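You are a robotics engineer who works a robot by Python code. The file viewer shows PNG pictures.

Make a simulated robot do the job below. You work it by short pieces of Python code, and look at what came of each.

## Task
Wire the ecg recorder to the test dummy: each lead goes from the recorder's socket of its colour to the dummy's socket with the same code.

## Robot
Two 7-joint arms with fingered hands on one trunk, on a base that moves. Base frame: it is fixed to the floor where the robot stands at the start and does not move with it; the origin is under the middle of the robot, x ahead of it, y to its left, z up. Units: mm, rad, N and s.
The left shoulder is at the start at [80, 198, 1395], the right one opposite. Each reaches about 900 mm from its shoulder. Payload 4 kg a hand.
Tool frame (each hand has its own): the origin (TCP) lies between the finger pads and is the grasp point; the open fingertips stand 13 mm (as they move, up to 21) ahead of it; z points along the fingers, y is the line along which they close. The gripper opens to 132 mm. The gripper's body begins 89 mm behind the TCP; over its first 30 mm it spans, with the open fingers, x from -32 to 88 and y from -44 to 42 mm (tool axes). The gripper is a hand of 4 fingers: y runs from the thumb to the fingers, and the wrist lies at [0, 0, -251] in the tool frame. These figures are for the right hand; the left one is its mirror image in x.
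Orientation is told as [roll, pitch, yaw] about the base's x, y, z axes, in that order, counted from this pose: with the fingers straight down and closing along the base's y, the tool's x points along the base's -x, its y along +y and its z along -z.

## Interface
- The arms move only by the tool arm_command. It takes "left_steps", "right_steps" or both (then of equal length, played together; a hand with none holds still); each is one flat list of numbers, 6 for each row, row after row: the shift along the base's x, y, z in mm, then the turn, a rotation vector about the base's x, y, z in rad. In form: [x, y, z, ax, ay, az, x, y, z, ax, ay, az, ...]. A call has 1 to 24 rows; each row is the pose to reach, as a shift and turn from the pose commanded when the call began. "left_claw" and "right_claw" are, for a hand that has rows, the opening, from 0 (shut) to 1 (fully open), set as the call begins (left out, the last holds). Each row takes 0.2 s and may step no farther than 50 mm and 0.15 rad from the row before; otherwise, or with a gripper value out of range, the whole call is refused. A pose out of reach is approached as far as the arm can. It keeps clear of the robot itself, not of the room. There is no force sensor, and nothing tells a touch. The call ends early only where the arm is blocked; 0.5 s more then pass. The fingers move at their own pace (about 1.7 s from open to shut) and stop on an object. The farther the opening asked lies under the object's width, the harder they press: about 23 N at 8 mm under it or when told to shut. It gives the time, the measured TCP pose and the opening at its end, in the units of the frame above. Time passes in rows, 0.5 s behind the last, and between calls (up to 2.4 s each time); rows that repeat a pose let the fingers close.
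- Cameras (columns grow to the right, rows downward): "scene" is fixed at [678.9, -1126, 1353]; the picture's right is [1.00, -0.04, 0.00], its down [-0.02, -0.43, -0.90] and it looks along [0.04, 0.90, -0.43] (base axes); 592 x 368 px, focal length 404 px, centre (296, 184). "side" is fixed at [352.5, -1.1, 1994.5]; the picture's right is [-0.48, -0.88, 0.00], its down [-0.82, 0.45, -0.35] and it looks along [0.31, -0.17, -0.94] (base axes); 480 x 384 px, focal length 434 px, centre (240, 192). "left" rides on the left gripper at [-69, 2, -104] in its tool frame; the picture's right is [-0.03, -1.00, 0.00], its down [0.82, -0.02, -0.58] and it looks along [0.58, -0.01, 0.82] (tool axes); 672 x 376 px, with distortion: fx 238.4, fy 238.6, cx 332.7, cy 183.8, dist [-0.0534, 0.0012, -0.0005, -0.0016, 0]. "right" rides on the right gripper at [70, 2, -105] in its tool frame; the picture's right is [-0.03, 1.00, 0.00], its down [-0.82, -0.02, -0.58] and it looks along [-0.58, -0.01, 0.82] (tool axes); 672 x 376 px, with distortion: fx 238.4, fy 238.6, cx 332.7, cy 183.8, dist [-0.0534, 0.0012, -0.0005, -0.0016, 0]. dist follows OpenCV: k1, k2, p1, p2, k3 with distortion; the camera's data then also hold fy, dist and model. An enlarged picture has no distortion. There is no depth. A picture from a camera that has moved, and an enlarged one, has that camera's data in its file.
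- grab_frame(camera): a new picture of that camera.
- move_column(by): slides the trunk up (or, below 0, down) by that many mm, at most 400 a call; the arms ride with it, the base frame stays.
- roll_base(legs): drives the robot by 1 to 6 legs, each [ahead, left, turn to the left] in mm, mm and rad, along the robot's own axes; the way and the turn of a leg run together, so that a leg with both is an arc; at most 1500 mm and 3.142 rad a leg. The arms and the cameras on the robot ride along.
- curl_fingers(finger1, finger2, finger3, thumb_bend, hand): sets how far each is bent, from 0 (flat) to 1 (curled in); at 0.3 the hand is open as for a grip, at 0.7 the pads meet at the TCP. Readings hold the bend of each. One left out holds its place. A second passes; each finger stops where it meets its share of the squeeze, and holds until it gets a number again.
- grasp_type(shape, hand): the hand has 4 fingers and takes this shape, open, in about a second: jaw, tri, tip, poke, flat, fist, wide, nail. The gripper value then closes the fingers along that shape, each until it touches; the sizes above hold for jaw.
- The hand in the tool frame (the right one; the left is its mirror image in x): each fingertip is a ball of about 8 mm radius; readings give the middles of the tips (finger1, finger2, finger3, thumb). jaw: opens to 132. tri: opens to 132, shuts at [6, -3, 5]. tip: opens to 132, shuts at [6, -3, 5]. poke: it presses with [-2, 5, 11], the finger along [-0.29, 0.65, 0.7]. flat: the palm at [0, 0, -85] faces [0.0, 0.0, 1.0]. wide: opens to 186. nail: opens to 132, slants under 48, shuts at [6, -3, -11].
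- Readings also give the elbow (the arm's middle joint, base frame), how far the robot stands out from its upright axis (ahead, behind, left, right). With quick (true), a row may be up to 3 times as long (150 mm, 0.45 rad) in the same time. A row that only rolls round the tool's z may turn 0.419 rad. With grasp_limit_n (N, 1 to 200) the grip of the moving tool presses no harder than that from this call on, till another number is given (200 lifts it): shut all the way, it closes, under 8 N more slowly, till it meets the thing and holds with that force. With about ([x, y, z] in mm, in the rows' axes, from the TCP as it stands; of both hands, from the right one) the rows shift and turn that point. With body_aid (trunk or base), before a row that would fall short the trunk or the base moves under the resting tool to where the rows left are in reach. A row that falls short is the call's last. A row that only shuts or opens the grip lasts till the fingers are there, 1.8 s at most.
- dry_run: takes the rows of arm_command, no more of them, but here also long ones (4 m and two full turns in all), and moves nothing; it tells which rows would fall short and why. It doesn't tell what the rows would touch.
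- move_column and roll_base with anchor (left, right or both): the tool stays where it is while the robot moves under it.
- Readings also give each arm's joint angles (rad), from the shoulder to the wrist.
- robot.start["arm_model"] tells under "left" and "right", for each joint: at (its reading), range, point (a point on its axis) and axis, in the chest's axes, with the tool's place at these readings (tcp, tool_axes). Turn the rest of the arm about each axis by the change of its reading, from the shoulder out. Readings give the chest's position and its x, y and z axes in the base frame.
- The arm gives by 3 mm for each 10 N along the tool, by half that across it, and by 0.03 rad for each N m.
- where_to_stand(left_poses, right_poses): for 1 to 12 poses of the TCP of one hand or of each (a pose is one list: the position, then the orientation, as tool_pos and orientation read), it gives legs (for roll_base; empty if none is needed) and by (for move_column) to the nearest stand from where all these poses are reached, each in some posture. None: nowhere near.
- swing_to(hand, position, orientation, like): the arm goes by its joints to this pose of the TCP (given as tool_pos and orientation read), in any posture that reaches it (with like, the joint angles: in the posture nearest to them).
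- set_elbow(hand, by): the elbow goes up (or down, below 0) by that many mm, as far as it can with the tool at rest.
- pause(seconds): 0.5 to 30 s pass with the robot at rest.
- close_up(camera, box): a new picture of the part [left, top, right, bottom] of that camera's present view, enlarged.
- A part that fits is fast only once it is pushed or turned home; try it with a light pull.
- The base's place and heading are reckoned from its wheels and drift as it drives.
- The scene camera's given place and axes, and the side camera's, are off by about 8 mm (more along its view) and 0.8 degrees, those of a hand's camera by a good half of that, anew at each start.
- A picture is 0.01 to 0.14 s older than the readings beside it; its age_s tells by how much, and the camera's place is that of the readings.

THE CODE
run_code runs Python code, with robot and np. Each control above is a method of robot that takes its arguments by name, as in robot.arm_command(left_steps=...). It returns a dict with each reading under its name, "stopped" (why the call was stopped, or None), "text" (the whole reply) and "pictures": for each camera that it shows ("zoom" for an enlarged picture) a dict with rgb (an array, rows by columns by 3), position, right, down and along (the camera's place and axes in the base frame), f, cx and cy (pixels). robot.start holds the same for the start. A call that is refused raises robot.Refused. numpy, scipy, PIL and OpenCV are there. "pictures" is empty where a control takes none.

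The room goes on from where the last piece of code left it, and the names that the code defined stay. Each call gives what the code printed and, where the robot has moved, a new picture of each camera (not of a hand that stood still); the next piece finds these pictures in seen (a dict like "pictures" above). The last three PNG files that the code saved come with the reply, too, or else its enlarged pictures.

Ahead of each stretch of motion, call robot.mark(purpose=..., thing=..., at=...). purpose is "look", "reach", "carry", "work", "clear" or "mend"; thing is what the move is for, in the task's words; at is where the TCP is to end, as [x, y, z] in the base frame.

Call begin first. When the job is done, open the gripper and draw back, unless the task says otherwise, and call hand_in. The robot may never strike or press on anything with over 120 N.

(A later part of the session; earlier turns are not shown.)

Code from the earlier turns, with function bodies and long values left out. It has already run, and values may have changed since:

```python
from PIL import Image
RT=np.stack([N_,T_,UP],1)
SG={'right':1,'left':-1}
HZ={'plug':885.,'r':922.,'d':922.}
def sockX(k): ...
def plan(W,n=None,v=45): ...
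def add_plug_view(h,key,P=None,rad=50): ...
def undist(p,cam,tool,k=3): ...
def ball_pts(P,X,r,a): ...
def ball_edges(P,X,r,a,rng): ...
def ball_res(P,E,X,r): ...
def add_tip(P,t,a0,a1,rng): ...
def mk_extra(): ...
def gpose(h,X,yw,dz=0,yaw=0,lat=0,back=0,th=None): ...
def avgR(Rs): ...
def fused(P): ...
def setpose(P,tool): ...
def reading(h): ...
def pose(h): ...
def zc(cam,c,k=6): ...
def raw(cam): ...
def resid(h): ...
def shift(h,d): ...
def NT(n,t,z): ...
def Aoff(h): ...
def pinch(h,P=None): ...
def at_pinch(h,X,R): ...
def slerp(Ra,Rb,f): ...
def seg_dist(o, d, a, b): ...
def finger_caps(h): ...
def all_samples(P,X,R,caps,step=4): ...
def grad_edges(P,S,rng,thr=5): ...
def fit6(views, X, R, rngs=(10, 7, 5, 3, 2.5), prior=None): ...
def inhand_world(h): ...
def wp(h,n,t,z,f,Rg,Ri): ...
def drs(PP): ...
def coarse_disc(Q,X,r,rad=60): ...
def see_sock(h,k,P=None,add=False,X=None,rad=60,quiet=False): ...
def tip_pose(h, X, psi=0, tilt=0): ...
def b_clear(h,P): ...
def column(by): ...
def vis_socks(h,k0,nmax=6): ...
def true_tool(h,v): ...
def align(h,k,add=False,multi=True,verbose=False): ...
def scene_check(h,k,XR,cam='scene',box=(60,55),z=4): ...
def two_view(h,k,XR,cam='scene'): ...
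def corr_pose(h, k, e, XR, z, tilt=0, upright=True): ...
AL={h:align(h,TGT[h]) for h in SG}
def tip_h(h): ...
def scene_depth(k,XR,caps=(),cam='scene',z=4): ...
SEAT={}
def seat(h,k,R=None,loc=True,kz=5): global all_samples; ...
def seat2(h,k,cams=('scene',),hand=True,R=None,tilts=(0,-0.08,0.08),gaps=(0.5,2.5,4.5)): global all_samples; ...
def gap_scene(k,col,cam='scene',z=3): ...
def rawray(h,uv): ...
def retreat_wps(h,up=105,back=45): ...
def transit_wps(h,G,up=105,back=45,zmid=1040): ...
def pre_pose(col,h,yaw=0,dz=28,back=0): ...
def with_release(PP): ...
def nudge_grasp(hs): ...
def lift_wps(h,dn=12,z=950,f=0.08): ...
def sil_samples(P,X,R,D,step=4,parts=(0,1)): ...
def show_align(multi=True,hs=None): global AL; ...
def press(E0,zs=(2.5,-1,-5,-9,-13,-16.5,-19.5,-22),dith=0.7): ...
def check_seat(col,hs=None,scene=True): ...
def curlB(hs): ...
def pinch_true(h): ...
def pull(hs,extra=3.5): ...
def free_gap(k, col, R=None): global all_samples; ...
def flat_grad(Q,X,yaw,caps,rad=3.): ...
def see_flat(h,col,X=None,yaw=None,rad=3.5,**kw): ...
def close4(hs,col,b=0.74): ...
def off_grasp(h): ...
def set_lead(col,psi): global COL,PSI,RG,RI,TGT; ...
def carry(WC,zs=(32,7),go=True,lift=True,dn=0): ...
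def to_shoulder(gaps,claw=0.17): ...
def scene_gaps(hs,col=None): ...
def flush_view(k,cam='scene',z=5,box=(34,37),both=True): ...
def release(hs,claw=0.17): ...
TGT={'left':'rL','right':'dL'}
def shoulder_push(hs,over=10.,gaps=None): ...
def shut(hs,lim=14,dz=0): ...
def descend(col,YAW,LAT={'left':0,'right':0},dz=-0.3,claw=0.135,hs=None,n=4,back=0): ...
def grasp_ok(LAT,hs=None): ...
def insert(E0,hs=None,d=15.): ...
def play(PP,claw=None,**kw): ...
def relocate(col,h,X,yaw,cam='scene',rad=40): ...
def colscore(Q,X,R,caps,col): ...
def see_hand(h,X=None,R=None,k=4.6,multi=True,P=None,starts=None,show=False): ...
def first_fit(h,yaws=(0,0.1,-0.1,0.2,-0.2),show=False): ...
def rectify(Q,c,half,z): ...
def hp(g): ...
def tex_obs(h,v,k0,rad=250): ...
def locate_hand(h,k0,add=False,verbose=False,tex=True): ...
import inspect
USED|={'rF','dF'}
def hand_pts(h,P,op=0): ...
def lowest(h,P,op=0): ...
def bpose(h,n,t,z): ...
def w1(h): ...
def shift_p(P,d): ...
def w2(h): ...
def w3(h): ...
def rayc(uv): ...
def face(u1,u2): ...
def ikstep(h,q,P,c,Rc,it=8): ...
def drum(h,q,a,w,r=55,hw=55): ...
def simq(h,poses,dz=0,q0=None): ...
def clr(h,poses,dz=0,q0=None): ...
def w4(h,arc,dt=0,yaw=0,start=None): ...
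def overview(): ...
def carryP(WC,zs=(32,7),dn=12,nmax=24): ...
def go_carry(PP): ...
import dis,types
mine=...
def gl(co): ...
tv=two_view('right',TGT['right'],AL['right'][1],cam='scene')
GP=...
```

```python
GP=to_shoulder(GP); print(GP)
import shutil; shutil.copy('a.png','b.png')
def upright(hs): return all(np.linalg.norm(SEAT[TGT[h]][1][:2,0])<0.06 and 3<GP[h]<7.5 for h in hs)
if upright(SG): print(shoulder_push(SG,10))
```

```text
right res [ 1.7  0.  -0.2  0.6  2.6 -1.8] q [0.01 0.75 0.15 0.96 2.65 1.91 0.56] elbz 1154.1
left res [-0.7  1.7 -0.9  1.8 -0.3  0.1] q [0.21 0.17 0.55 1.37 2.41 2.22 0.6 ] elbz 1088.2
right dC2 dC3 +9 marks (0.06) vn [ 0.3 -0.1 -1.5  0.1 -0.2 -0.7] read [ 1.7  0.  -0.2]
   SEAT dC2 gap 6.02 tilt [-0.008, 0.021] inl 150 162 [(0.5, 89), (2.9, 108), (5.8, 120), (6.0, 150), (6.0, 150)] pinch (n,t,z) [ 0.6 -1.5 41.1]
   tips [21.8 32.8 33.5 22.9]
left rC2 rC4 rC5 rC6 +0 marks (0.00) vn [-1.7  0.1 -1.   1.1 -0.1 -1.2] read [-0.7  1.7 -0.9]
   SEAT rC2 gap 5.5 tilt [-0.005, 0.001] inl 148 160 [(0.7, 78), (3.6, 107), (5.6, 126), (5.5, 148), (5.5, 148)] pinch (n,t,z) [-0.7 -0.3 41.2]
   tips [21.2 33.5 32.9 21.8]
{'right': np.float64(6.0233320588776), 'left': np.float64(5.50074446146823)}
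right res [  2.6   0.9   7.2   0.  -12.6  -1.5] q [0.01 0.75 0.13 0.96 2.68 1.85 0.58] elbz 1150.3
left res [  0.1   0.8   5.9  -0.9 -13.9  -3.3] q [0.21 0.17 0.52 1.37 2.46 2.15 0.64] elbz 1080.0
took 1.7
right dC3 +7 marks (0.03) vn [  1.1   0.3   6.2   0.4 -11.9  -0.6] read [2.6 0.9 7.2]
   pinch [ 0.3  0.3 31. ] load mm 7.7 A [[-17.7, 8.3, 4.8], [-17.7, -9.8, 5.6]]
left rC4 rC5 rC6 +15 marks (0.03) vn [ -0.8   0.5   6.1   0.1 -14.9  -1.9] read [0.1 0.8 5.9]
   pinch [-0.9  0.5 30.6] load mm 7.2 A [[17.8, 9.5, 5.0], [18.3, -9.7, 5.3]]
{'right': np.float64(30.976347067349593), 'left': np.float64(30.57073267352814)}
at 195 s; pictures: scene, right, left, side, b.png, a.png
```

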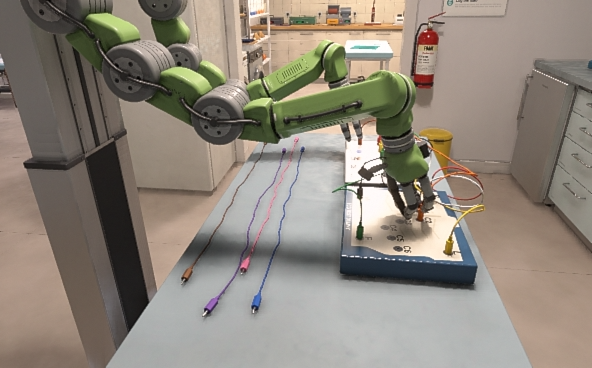

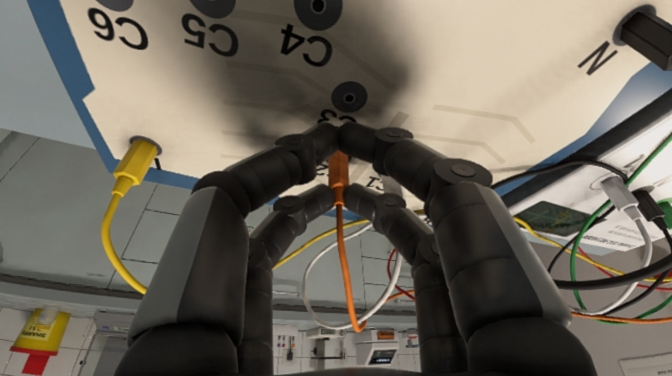

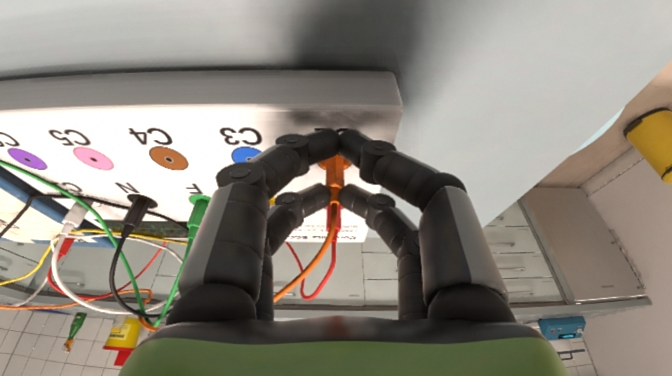

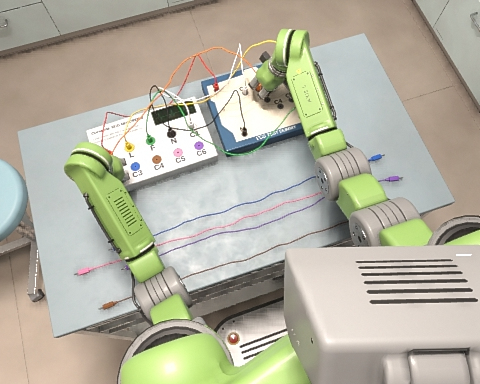

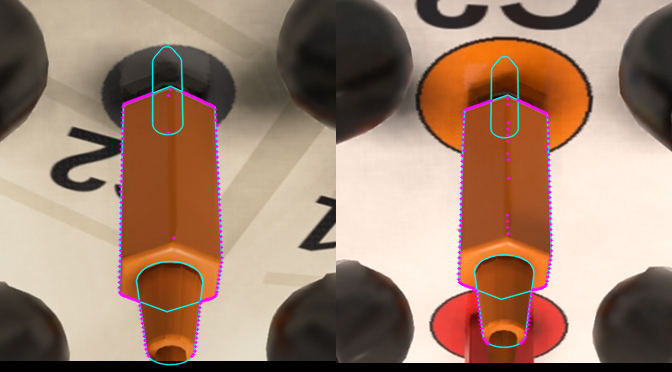

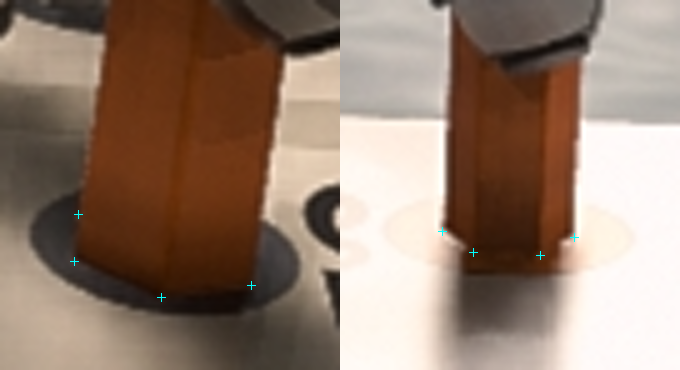

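```python
USED|={'rC2','dC2'}
hb=pull(SG,2.5)
v1=np.hstack([flush_view(TGT[h]) for h in SG])
if min(hb.values())>0.4:
    release(SG); v1=np.vstack([v1,np.hstack([flush_view(TGT[h]) for h in SG])])
Image.fromarray(v1).save('a.png')
```

```text
right res [ 1.1  1.2 -1.2  0.9  2.1 -0.9] q [0.01 0.74 0.14 0.96 2.66 1.89 0.57] elbz 1150.3
left res [-0.8  1.4 -0.9  0.2 -1.8 -0. ] q [0.21 0.17 0.53 1.37 2.44 2.19 0.62] elbz 1084.4
right dC3 +9 marks (0.04) vn [ 0.4  0.8 -2.1  0.8  2.2 -1.7] read [ 1.1  1.2 -1.2]
   arm held back by 0.6 pinch z 32.6
left rC4 rC5 rC6 +15 marks (0.05) vn [-0.6  0.2 -1.7  1.1 -1.3 -1.4] read [-0.8  1.4 -0.9]
   arm held back by 0.6 pinch z 32.2
right open 20.8
left open 22.4
at 197 s; pictures: scene, right, left, side, a.png
```

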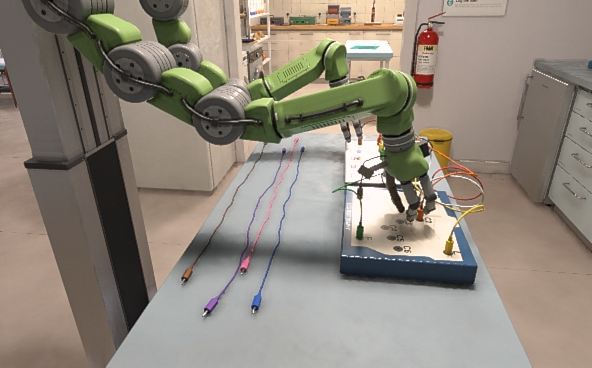

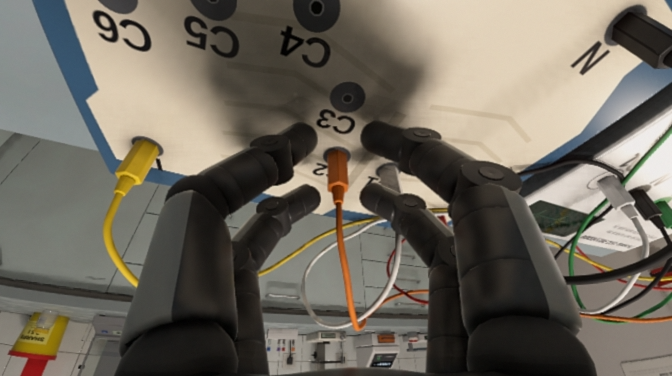

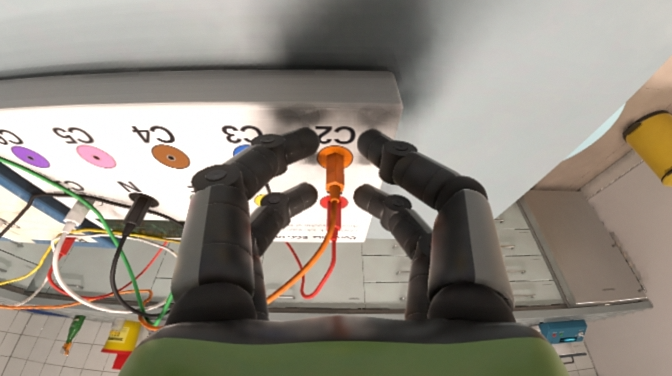

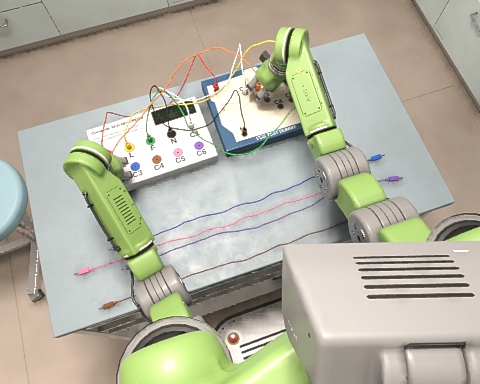

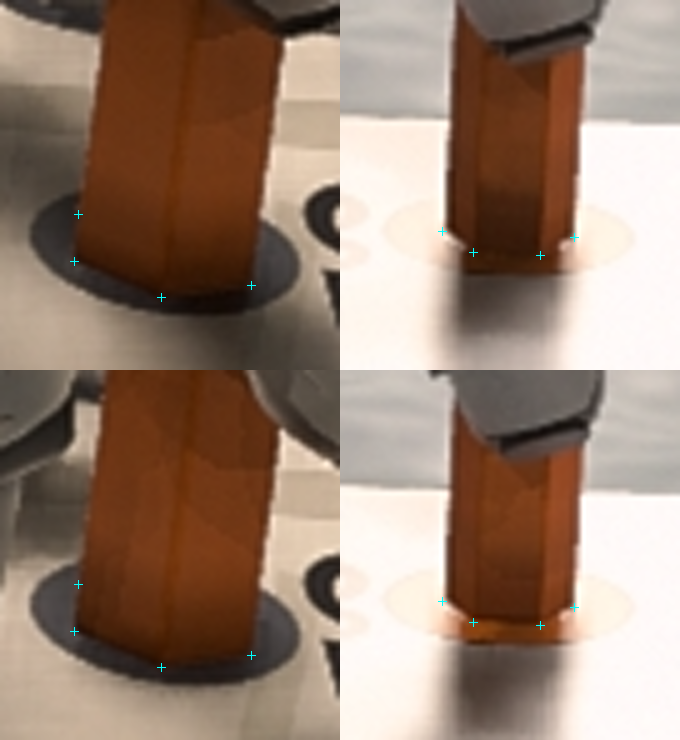

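```python
def leave_to(col,yaws={'left':0,'right':0},up=85,back=55,zmid=1045,go=True,minclr=15):
    G={h:pre_pose(col,h,yaws[h]) for h in SG}
    PP=plan({h:transit_wps(h,G[h],up,back,zmid) for h in G}); d=drs(PP); cl={h:clr(h,PP[h]) for h in SG}; print(len(PP['left']),d,{h:cl[h][-12:] for h in SG})
    if 'every row' not in d[0] or not go or min(min(v) for v in cl.values())<minclr: return False
    robot.mark(purpose='reach',thing=col+' lead',at=G['right'][0].round().tolist()); return not play(PP).get('bad')
YAW={'left':0,'right':0}
if leave_to('blue',YAW,up=90,zmid=1050):
    COL='blue'; SEE={h:see_flat(h,'blue') for h in SG}
    Image.fromarray(np.hstack([SEE[h][2] for h in SG])).save('a.png')
```

```text
21 ['every row is in reach'] {'right': [133, 123, 112, 98, 81, 62, 47, 36, 31, 30, 32, 35], 'left': [60, 58, 55, 51, 46, 43, 44, 48, 52, 55, 58, 59]}
right res [ 1.1 -0.7  0.3 -0.8  0.2  1. ] q [-0.1  -0.41  1.07  0.79  1.25  1.97 -0.5 ] elbz 1087.7
left res [-0.7  1.2 -1.2 -5.4  1.5 -0.1] q [-0.3  -0.41  1.19  0.61  1.13  2.27 -0.55] elbz 1103.2
right blue d [-1.6 -0.3  0.1] zsize 0.5 yaw -0.1 244 0.28 pinch in plug [-22.7   1.2  30.1]
left blue d [ 0.1 -0.   0.3] zsize 1.3 yaw 0.3 221 0.56 pinch in plug [-22.3   1.   28.4]
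at 202 s; pictures: scene, right, left, side, a.png
```

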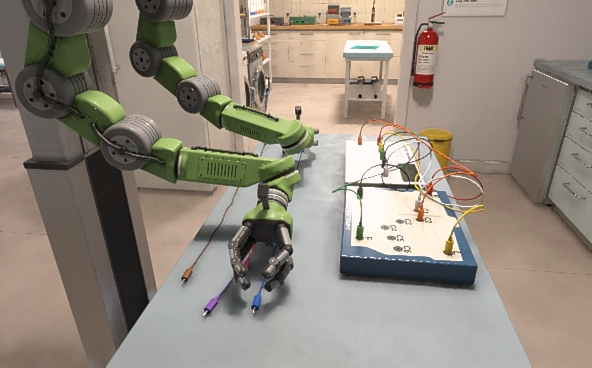

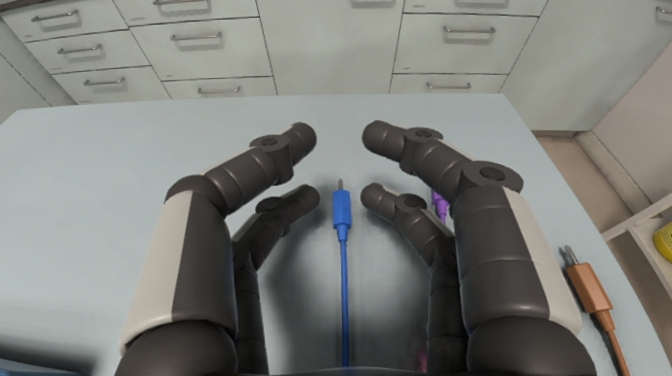

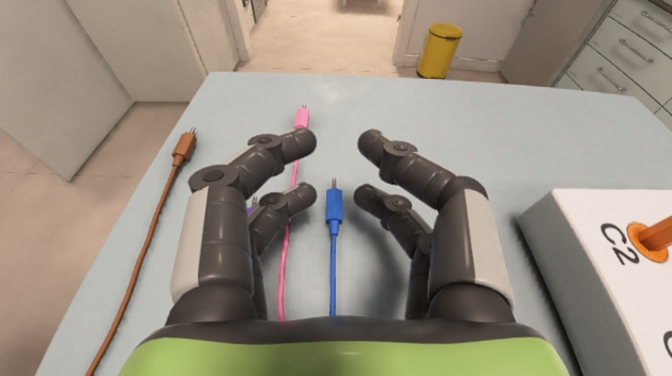

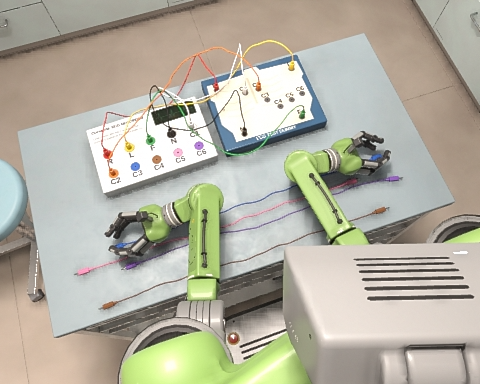

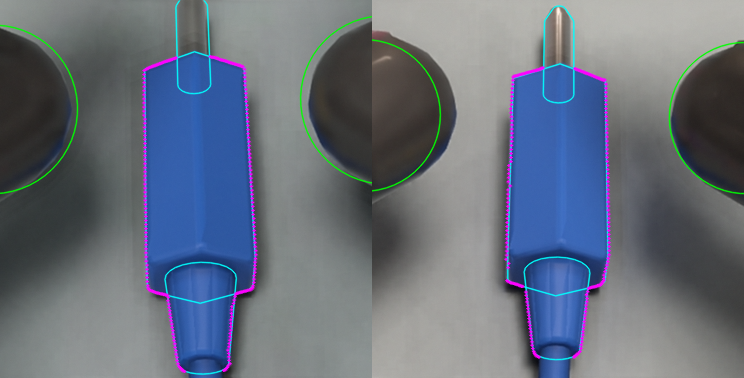

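```python
LAT={'left':0.5,'right':-0.5}
def take(col,YAW,LAT,dz=-0.3,back=0.3):
    global COL
    COL=col; descend(col,YAW,LAT,dz=dz,back=back)
    Image.fromarray(np.hstack([SEE[h][2] for h in SG])).save('a.png')
    if grasp_ok(LAT):
        shut(SG); Image.fromarray(np.hstack([first_fit(h) for h in SG])).save('b.png'); return True
    print('not centred'); return False
take('blue',YAW,LAT)
```

```text
right res [ 0.4  0.7 -0.8 -1.1  0.8 -0. ] q [-0.1  -0.35  0.98  0.74  1.26  1.95 -0.42] elbz 1081.0
left res [-0.6 -0.4 -0.8 -5.7  1.   1.1] q [-0.3  -0.34  1.09  0.58  1.17  2.23 -0.46] elbz 1094.8
right blue d [ 0.6  0.3 -0. ] zsize -0.2 yaw -0.4 255 0.51 pinch in plug [-22.1  -1.1   1.2]
   off [-0.67 -1.22 -0.2 ]
left blue d [0.5 0.7 0.2] zsize 0.9 yaw 0.4 239 0.22 pinch in plug [-22.8   0.1   2.2]
   off [-1.1   0.03 -0.2 ]
right res [ 0.4  0.8 -0.8 -0.5  1.2 -1.4] q [-0.1  -0.35  0.98  0.74  1.26  1.95 -0.42] elbz 1078.5
left res [-0.7 -0.4 -0.9 -5.8  1.6  2.2] q [-0.3  -0.34  1.09  0.58  1.17  2.23 -0.46] elbz 1094.8
right [[17.7, 4.8, 3.7], [-18.3, 12.8, 4.9], [-17.8, -11.7, 5.0], [18.0, -5.9, 3.6]]
left [[-17.2, 8.1, 5.6], [18.1, 12.7, 4.6], [18.0, -12.7, 5.6], [-17.5, -2.9, 6.2]]
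right inl 104/144 along -22.7 ecc 1.5 theta 71.9 side 0.2 roll 3 tip [-8.09  0.13 40.32]
left inl 113/136 along -22.2 ecc 1.1 theta 71.9 side -2.2 roll -2 tip [ 7.88 -1.21 39.87]
at 205 s; pictures: scene, right, left, side, a.png, b.png
```

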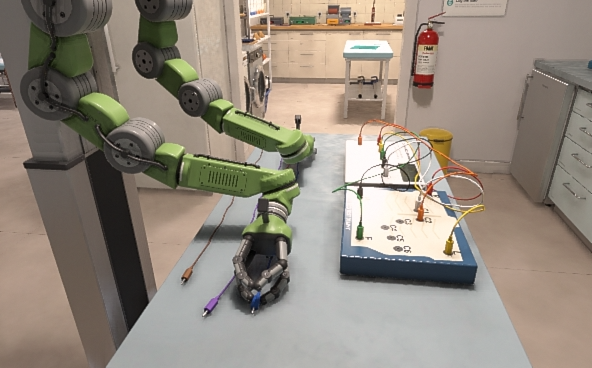

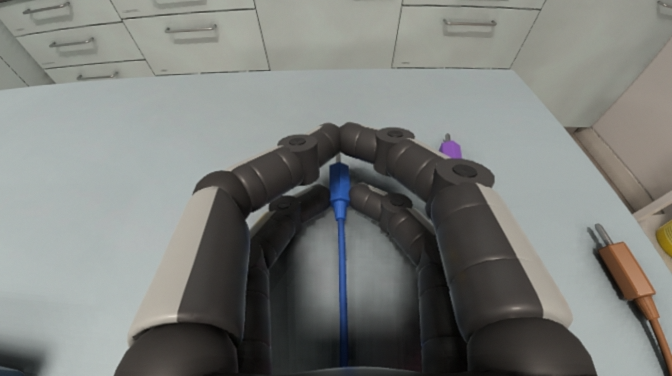

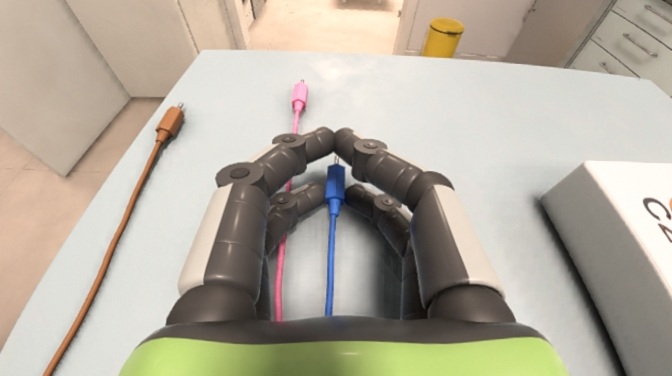

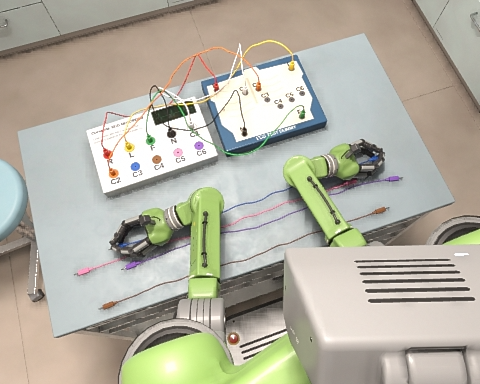

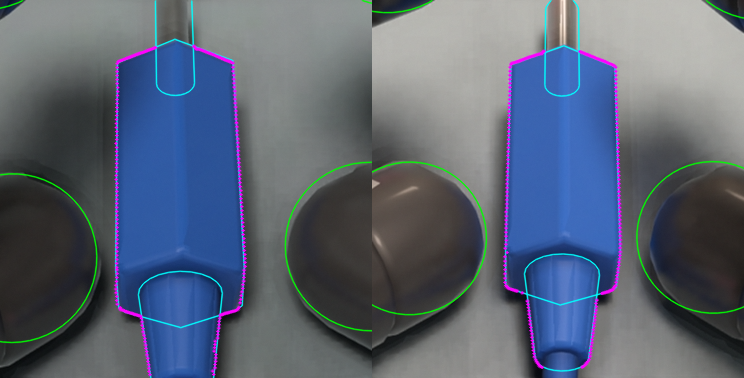

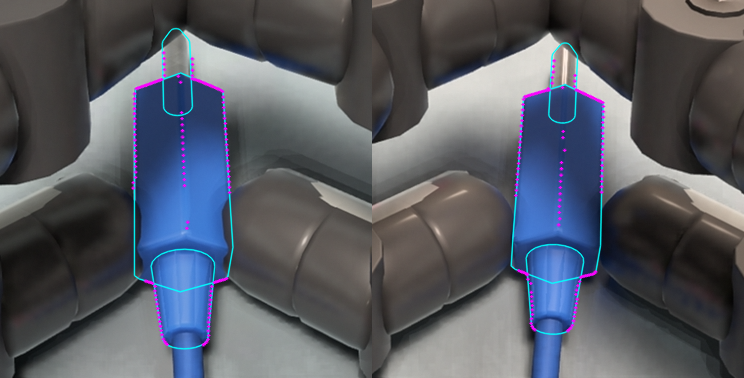

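```python
set_lead('blue',{'left':0.,'right':0.05})
WC={'left':[(850,275,1075,.55),(975,235,1130,1),(903,177,1085,1)],'right':[(875,-385,1075,.55),(1025,-300,1130,1),(977,-245,1080,1)]}
PC,ok=carryP(WC,dn=8)
if ok and go_carry(PC): show_align()
```

```text
sep [719, 713, 708, 703, 698, 692, 685, 678, 671, 664, 656, 645, 632, 616, 598, 579, 559, 538, 508, 468, 428, 423, 419, 416, 415, 415]
right clr [35, 33, 34, 39, 50, 67, 87, 111, 134, 154, 172, 191] q end [-0.03  0.58  0.14  1.3   2.43  2.1   0.83]
left clr [58, 56, 53, 50, 51, 60, 77, 97, 119, 138, 155, 172] q end [0.1  0.35 0.15 1.66 2.33 2.36 0.63]
26 ['every row is in reach']
left res [ 0.1  0.3 -1.1 -3.2  0.5 -0.6] q [0.1  0.12 0.62 1.36 2.41 2.24 0.7 ] elbz 1081.6
right res [ 2.3  1.  -1.5 -1.5 -1.2 -1.1] q [-0.04  0.53  0.23  1.25  2.43  2.1   0.83] elbz 1108.5
right dC4 dC5 dC6 +7 marks (0.07) vn [ 0.6  0.5 -2.5 -2.1  0.8 -1.5] read [ 2.3  1.  -1.5]
right inl 136/154 along -22.4 ecc 0.9 theta 71.7 side -0.1 roll 3 tip [-7.49 -0.05 39.81]
   TIP-SOCK (n,t,z) [-0.19  0.24  4.74] axis [-0.003, -0.008]
   B clear [4.5 4.5]
left rC5 rC6 +16 marks (0.05) vn [-0.5 -0.7 -0.9 -3.9 -1.6 -0.5] read [ 0.1  0.3 -1.1]
left inl 116/129 along -22.8 ecc 0.8 theta 71.4 side -1.6 roll -2 tip [ 7.66 -0.62 39.45]
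   TIP-SOCK (n,t,z) [-0.64 -1.48  6.49] axis [-0.006, -0.014]
   B clear [2.2 1.9]
at 213 s; pictures: scene, right, left, side, a.png
```

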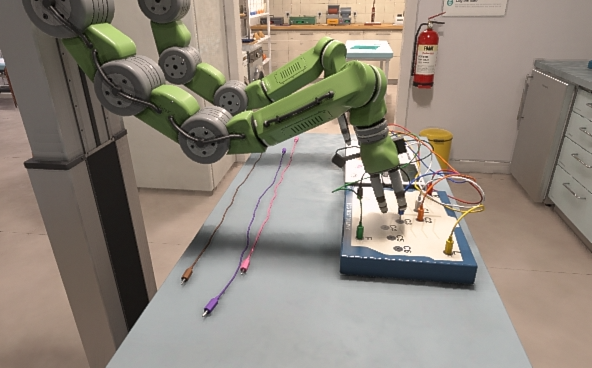

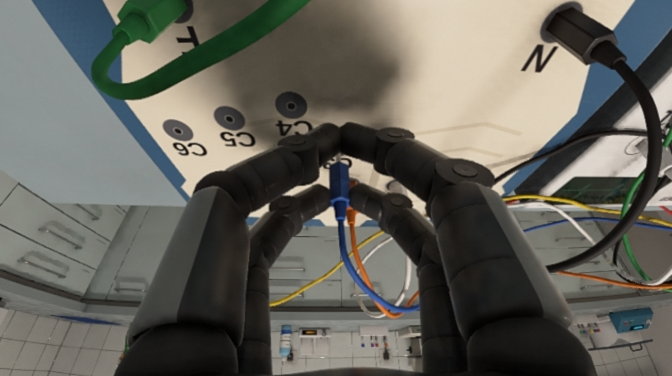

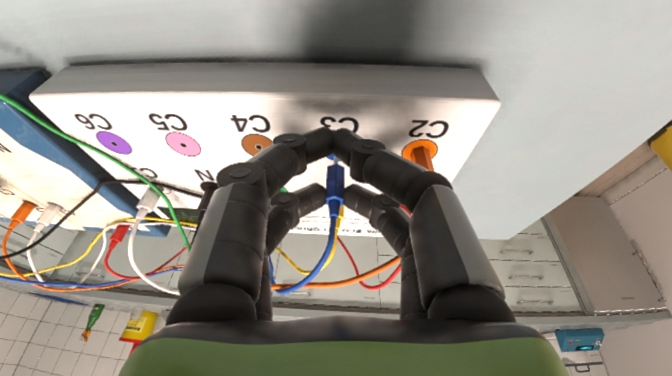

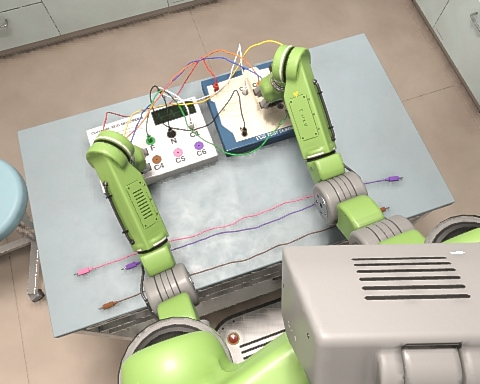

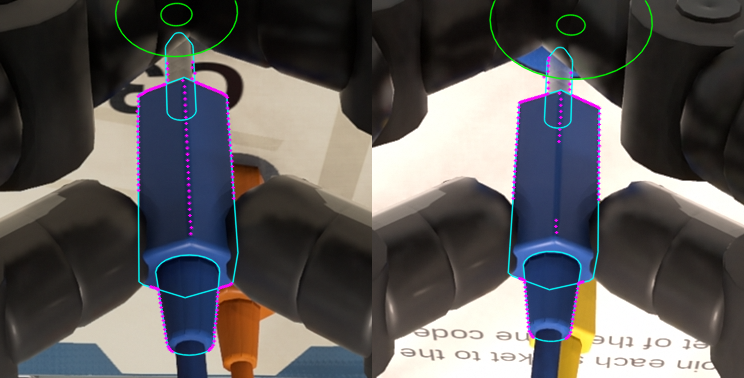

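```python
GP,g1,g2=insert(AL); print(GP,g1,g2)
shutil.copy('a.png','b.png')
if all(3.5<GP[h]<7.5 and abs(g1[h]-g2[h])<1.5 for h in SG):
    GP=to_shoulder(GP); print(GP)
```

```text
right res [ 1.8  0.3  3.1 -3.2 -8.1 -0.7] q [-0.03  0.53  0.2   1.24  2.48  2.02  0.87] elbz 1103.1
left res [ 0.2  0.6  3.8 -0.2 -8.2 -1.1] q [0.09 0.12 0.57 1.37 2.45 2.16 0.74] elbz 1077.3
right dC5 dC6 +11 marks (0.10) vn [ 0.4  0.3  3.4 -3.  -6.6 -0.2] read [1.8 0.3 3.1]
   gap about 6.3 load 5.9 B [9.2 9.2]
left rC5 rC6 +19 marks (0.04) vn [-0.7 -0.   4.4  0.  -9.7 -1.3] read [0.2 0.6 3.8]
   gap about 5.6 load 5.3 B [6.  5.9]
right dC5 dC6 +11 marks (0.10) vn [ 0.4  0.3  3.4 -3.  -6.5 -0.2] read [1.8 0.3 3.1]
   SEAT dC3 gap 6.08 tilt [0.0, 0.002] inl 129 147 [(6.0, 127), (3.8, 92), (4.1, 103), (6.0, 126), (6.1, 129)] pinch (n,t,z) [-1.1  0.3 27.5]
   tips [ 9.2 19.6 19.3  9.2]
left rC5 rC6 +19 marks (0.04) vn [-0.7 -0.   4.4  0.1 -9.7 -1.3] read [0.2 0.6 3.8]
   SEAT rC3 gap 4.08 tilt [0.001, -0.003] inl 88 117 [(0.6, 62), (1.9, 78), (4.1, 88), (5.2, 80), (5.2, 79)] pinch (n,t,z) [-1.7  0.3 27.4]
   tips [ 6.  19.1 19.6  5.9]
{'right': np.float64(6.078588106288862), 'left': np.float64(5.630420973481773)} {'right': np.float64(6.267283995285493), 'left': np.float64(5.630420973481773)} {'right': np.float64(6.078588106288862), 'left': np.float64(4.082757935179757)}
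at 215 s; pictures: scene, right, left, side, a.png, b.png
```

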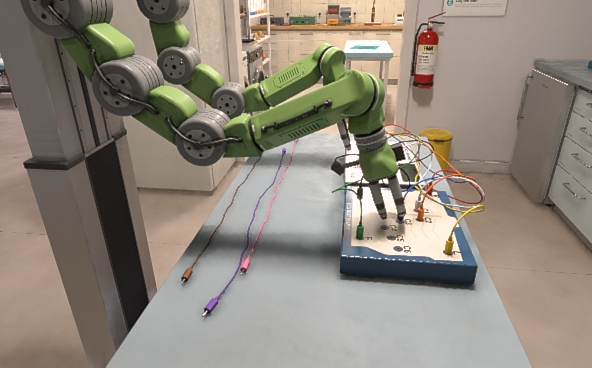

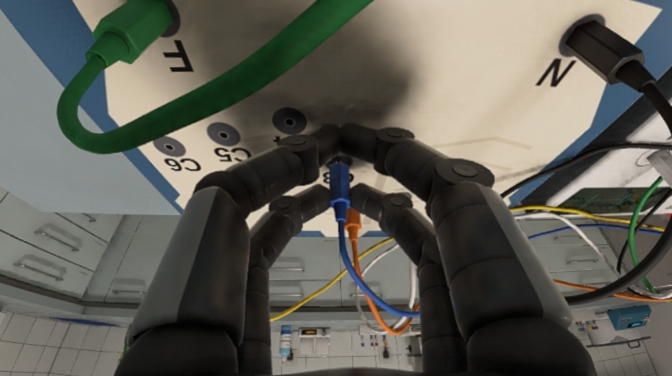

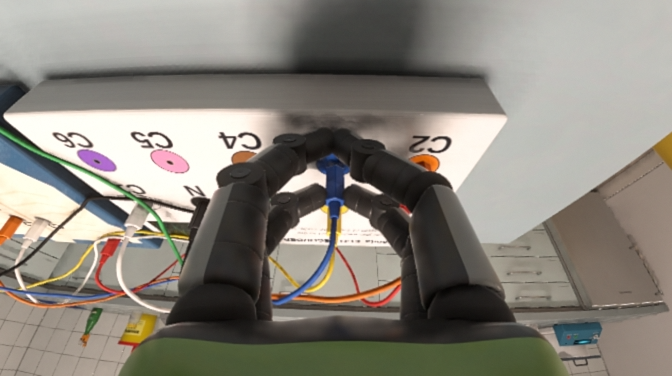

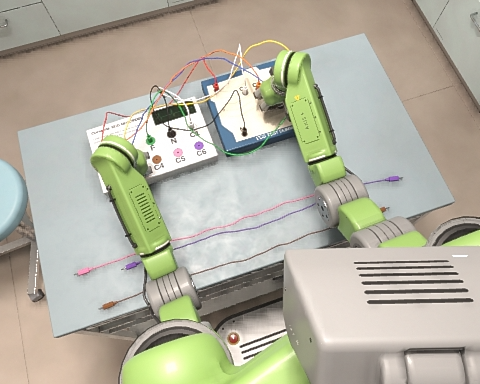

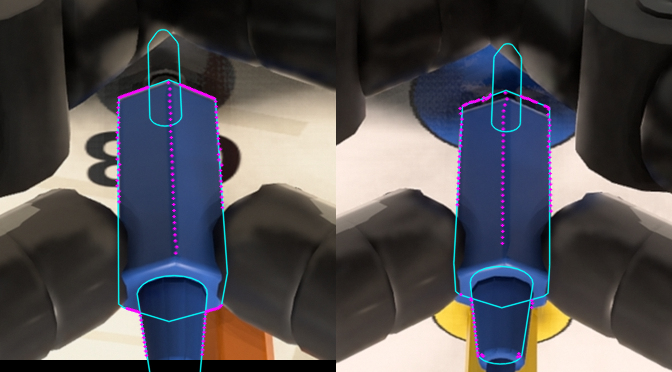

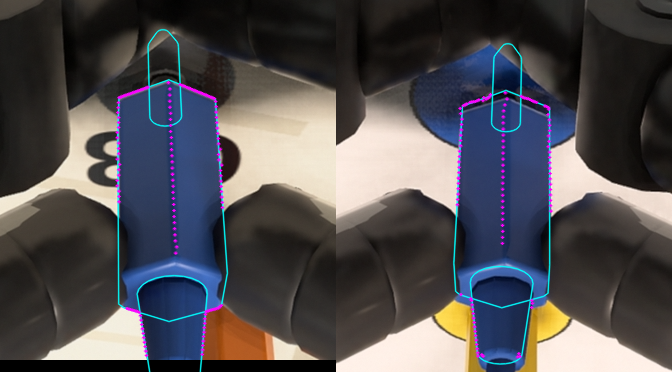

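```python
SEAT['rC3']=(sockX('rC3')+[0,0,5.7],SEAT['rC3'][1])
GP=to_shoulder(GP); print(GP)
```

```text
right res [ 2.5 -0.2 -2.2  2.8 -4.4 -2.2] q [-0.03  0.54  0.23  1.24  2.44  2.09  0.84] elbz 1104.6
left res [ 0.3  0.7 -1.  -1.  -3.4  0.4] q [0.08 0.12 0.61 1.36 2.37 2.23 0.72] elbz 1080.7
right dC3 dC4 dC5 dC6 +0 marks (0.00) vn [ 1.2  0.3 -1.9  1.7 -3.5 -2.6] read [ 2.5 -0.2 -2.2]
   SEAT dC3 gap 5.64 tilt [-0.023, -0.004] inl 147 182 [(0.4, 102), (2.0, 113), (5.1, 126), (5.6, 147), (5.6, 146)] pinch (n,t,z) [ 0.4 -0.5 41.3]
   tips [21.6 33.3 33.2 20.9]
left rC3 rC5 rC6 +22 marks (0.04) vn [-0.5 -0.1 -1.2 -1.8 -5.1 -0.2] read [ 0.3  0.7 -1. ]
   SEAT rC3 gap 5.06 tilt [-0.011, -0.011] inl 124 172 [(0.4, 96), (2.6, 116), (3.5, 121), (5.1, 124), (5.1, 123)] pinch (n,t,z) [-0.   0.6 38.6]
   tips [21.5 30.7 30.6 19.8]
{'right': np.float64(5.638960754050686), 'left': np.float64(5.063555771445749)}
at 216 s; pictures: scene, right, left, side, a.png
```

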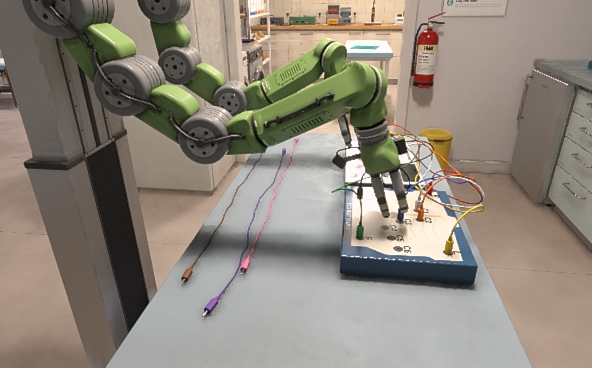

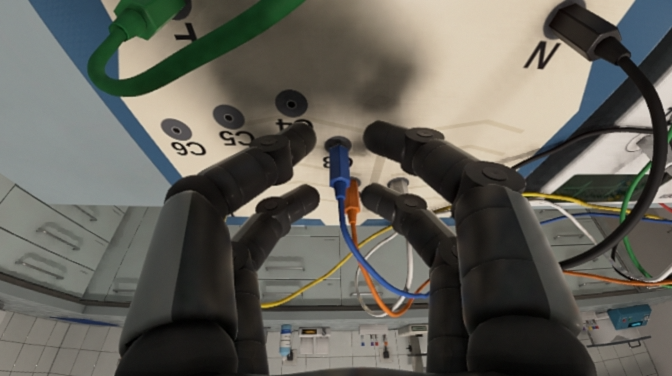

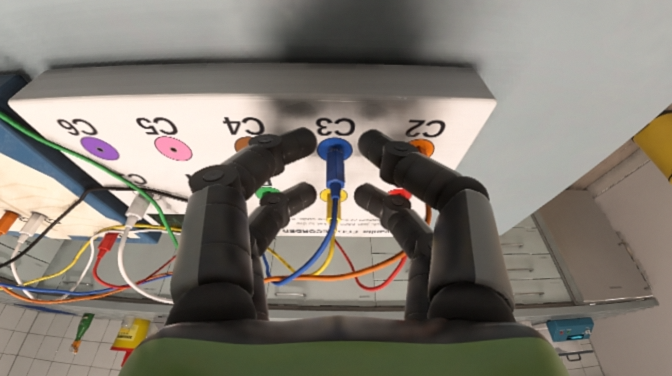

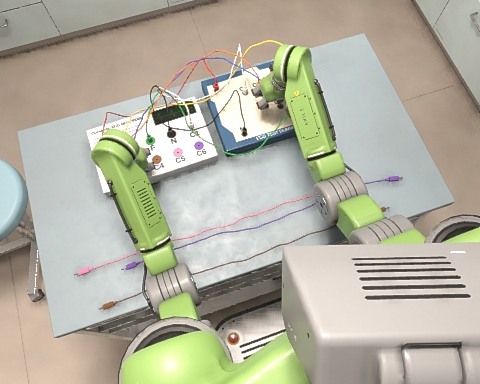

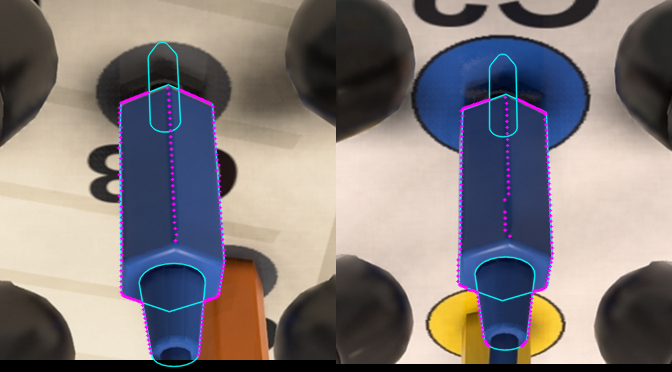

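```python
print(shoulder_push(SG,10))
```

```text
right res [  2.7   0.3   9.8  -1.8 -18.   -1. ] q [-0.03  0.53  0.22  1.24  2.47  2.04  0.87] elbz 1105.4
left res [  1.4   0.2   9.4  -5.3 -21.9  -0.4] q [0.08 0.12 0.58 1.37 2.41 2.17 0.75] elbz 1076.0
took 6.3
right dC5 dC6 +9 marks (0.03) vn [  1.9   0.7   9.5  -2.7 -15.9  -1.8] read [2.7 0.3 9.8]
   pinch [ 0.   0.5 34.8] load mm 11.4 A [[-18.0, 7.3, 5.0], [-18.6, -9.6, 4.6]]
left rC5 rC6 +6 marks (0.02) vn [ -0.2   0.1   8.3  -4.2 -21.3  -0.7] read [1.4 0.2 9.4]
   pinch [-0.6  0.2 33. ] load mm 9.6 A [[17.8, 8.7, 4.4], [18.0, -8.1, 4.2]]
{'right': np.float64(34.76484437828287), 'left': np.float64(32.986570314553774)}
at 222 s; pictures: scene, right, left, side, a.png
```

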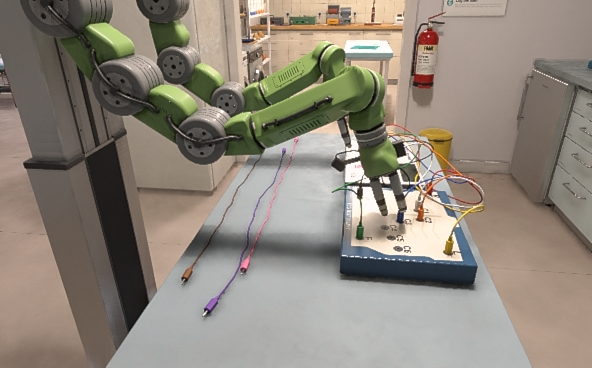

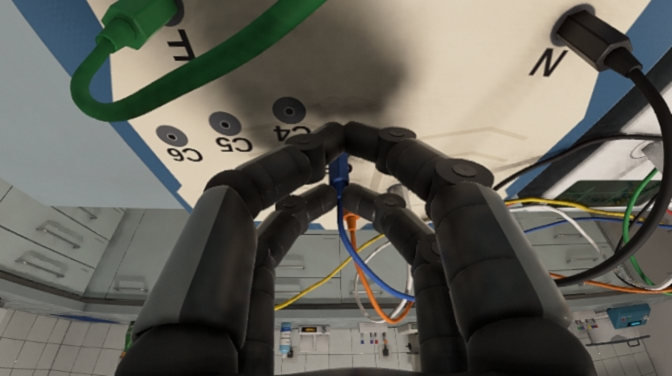

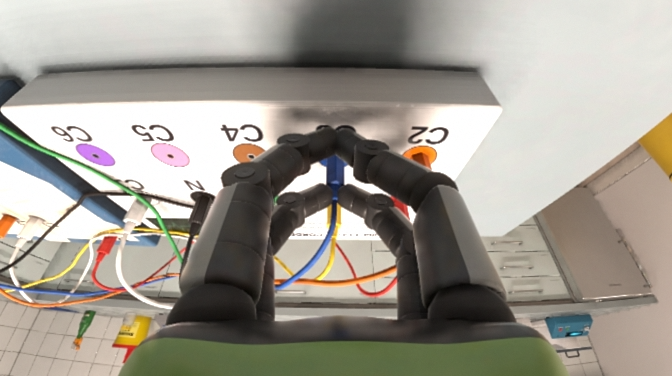

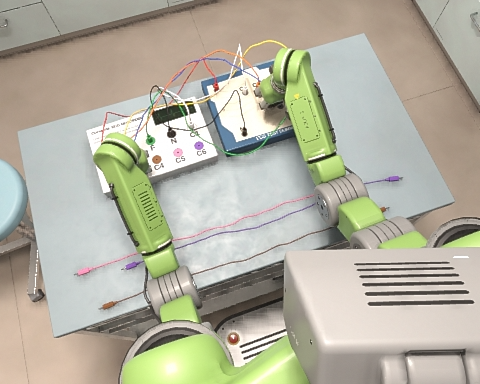

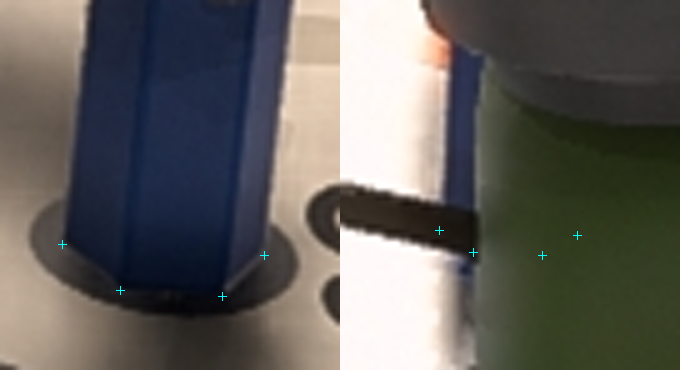

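```python
USED|={'rC3','dC3'}
hb=pull(SG,2.5)
v1=np.hstack([flush_view(TGT[h]) for h in SG])
if min(hb.values())>0.4:
    release(SG); v1=np.vstack([v1,np.hstack([flush_view(TGT[h]) for h in SG])])
Image.fromarray(v1).save('b.png')
g=check_seat(COL,list(SG),scene=False)
```

```text
right res [ 2.   0.1 -2.5  0.5  3.9 -3.6] q [-0.03  0.54  0.23  1.24  2.44  2.08  0.84] elbz 1106.3
left res [ 0.2  0.7 -2.6 -1.8 -1.5  1.1] q [0.08 0.12 0.6  1.37 2.38 2.21 0.73] elbz 1077.0
right dC4 dC5 dC6 +10 marks (0.06) vn [ 1.6  0.2 -3.5  0.5  4.5 -2.8] read [ 2.   0.1 -2.4]
   arm held back by 1.6 pinch z 35.3
left rC5 rC6 +15 marks (0.06) vn [-0.2 -0.2 -2.4 -2.3 -2.9  0.4] read [ 0.2  0.7 -2.6]
   arm held back by 1.2 pinch z 33.9
right open 21.6
left open 23.2
right dC3 dC4 dC6 +9 marks (0.09) vn [ 0.3  0.7 -1.4  0.   2.1 -2.3] read [ 0.8  0.3 -1.3]
   SEAT dC3 gap 0.2 tilt [0.014, -0.004] inl 161 187 [(0.2, 161), (1.1, 132), (1.1, 128), (4.3, 72), (4.3, 71)] pinch (n,t,z) [-1.6  0.2 35.5]
   tips [15.8 27.7 27.3 15.7]
left rC3 rC5 rC6 +21 marks (0.03) vn [-1.5 -0.  -0.1 -2.  -5.7  0.3] read [-0.2  0.1  0.1]
   SEAT rC3 gap 0.0 tilt [0.002, 0.008] inl 137 162 [(0.0, 137), (0.3, 136), (2.4, 106), (3.8, 68), (6.1, 67)] pinch (n,t,z) [-2.2  0.1 34.5]
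   tips [15.6 26.4 26.6 15.5]
at 224 s; pictures: scene, right, left, side, b.png, a.png
```

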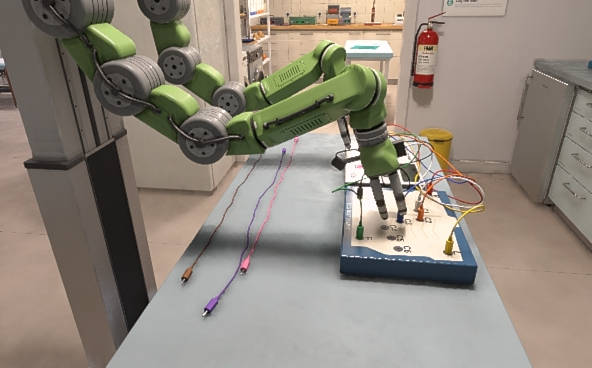

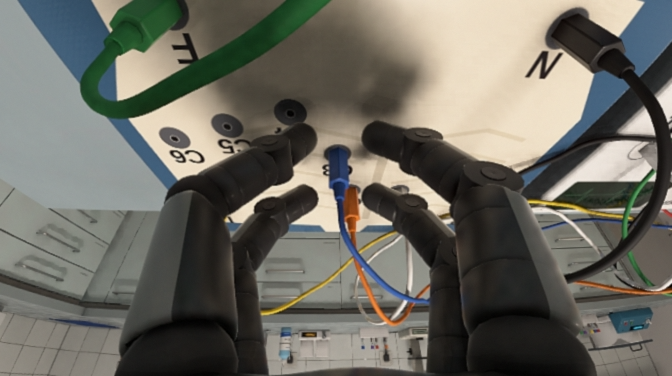

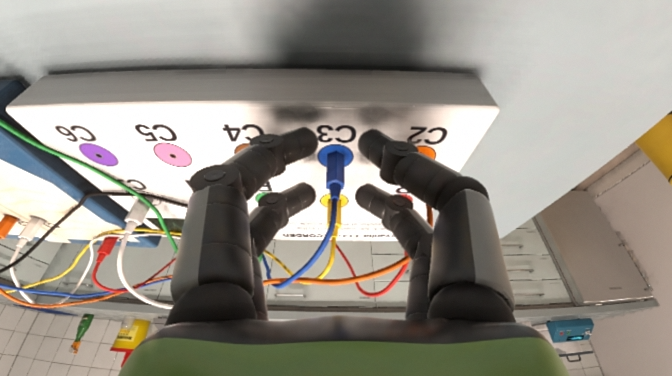

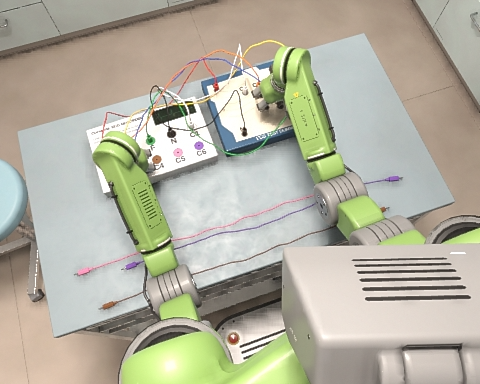

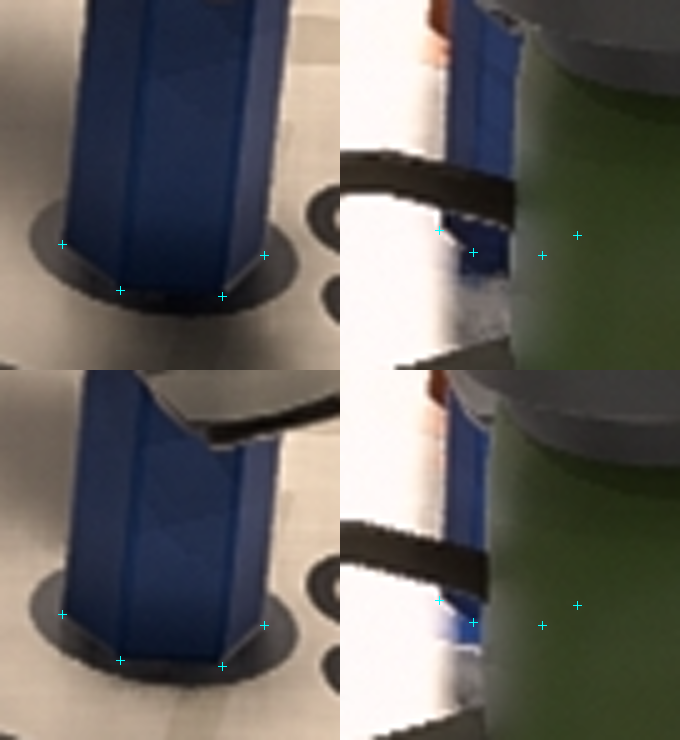

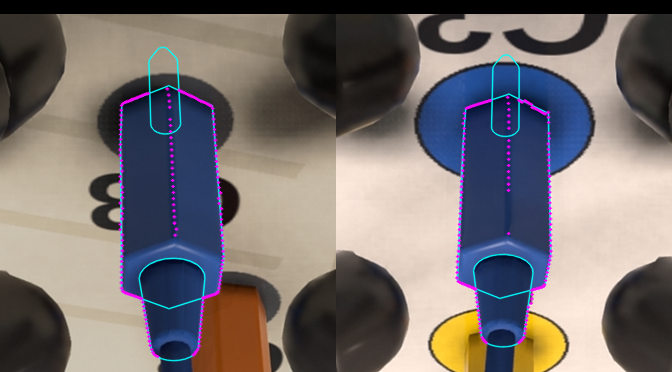

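```python
YAW={'left':0,'right':0}
if leave_to('brown',YAW,up=92,back=50,zmid=1050,minclr=22):
    COL='brown'; SEE={h:see_flat(h,'brown') for h in SG}
    Image.fromarray(np.hstack([SEE[h][2] for h in SG])).save('a.png')
```

```text
21 ['left hand would fall short: row 9, 10, 11, 12, 13, 14, 15 (row 9: joint 3, 6 at its end (1 is at the shoulder); short by 7.0 mm and 0.035 rad; another posture of the arm reaches the last pose; with body_aid the robot looks for a place from which the rows are in reach)', 'right hand would fall short: row 11, 12, 13, 14, 15, 16, 17 (row 11: joint 3, 6 at its end (1 is at the shoulder); short by 8.0 mm and 0.035 rad; another posture of the arm reaches the last pose; with body_aid the robot looks for a place from which the rows are in reach)'] {'right': [58, 48, 41, 44, 47, 49, 51, 56, 59, 62, 66, 69], 'left': [23, 25, 28, 31, 32, 36, 37, 39, 41, 45, 48, 51]}
at 224 s; pictures: scene, side
```

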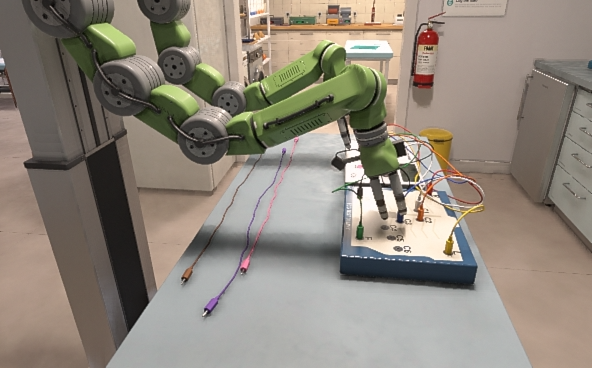

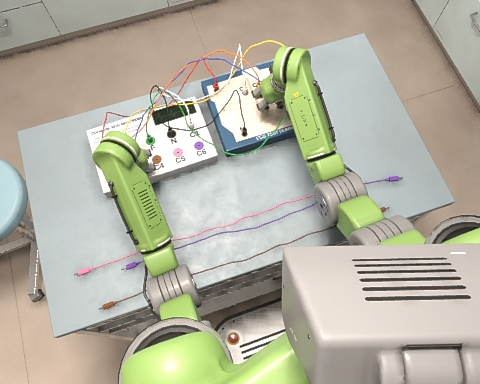

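```python
def tw(h,G,up,back,mids):
    w=retreat_wps(h,up,back); a=w[-1]; X0=pinch(h,a)@RT; X1=pinch(h,G)@RT
    for n_,ft,z,f in mids: w.append(at_pinch(h,NT(n_,X0[1]+ft*(X1[1]-X0[1]),z),slerp(a[1],G[1],f)))
    return w+[G]
def leave_via(col,yaws,mids,up=88,back=50,go=True,minclr=20):
    G={h:pre_pose(col,h,yaws[h]) for h in SG}
    PP=plan({h:tw(h,G[h],up,back,mids[h]) for h in G}); d=drs(PP); cl={h:clr(h,PP[h]) for h in SG}; print(len(PP['left']),d)
    for h in SG: print(h,cl[h],'q6',simq(h,PP[h])[:,5].max().round(2),'q3',simq(h,PP[h])[:,2].max().round(2))
    if 'every row' not in d[0] or not go or min(min(v) for v in cl.values())<minclr: return False
    robot.mark(purpose='reach',thing=col+' lead',at=G['right'][0].round().tolist()); return not play(PP).get('bad')
MID={'left':[(780,0.45,1020,0.35),(700,0.85,975,0.72),(600,1,940,0.97)],'right':[(815,0.45,1040,0.35),(715,0.85,985,0.72),(600,1,940,0.97)]}
leave_via('brown',YAW,MID,go=False)
```

```text
21 ['every row is in reach']
right [171, 164, 151, 141, 129, 117, 107, 98, 88, 79, 69, 60, 50, 42, 41, 46, 50, 54, 59, 62, 69] q6 2.89 q3 1.5
left [112, 101, 84, 76, 69, 64, 61, 58, 54, 49, 43, 36, 30, 26, 28, 32, 35, 38, 43, 47, 51] q6 2.77 q3 1.51
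at 224 s; pictures: scene, side
```

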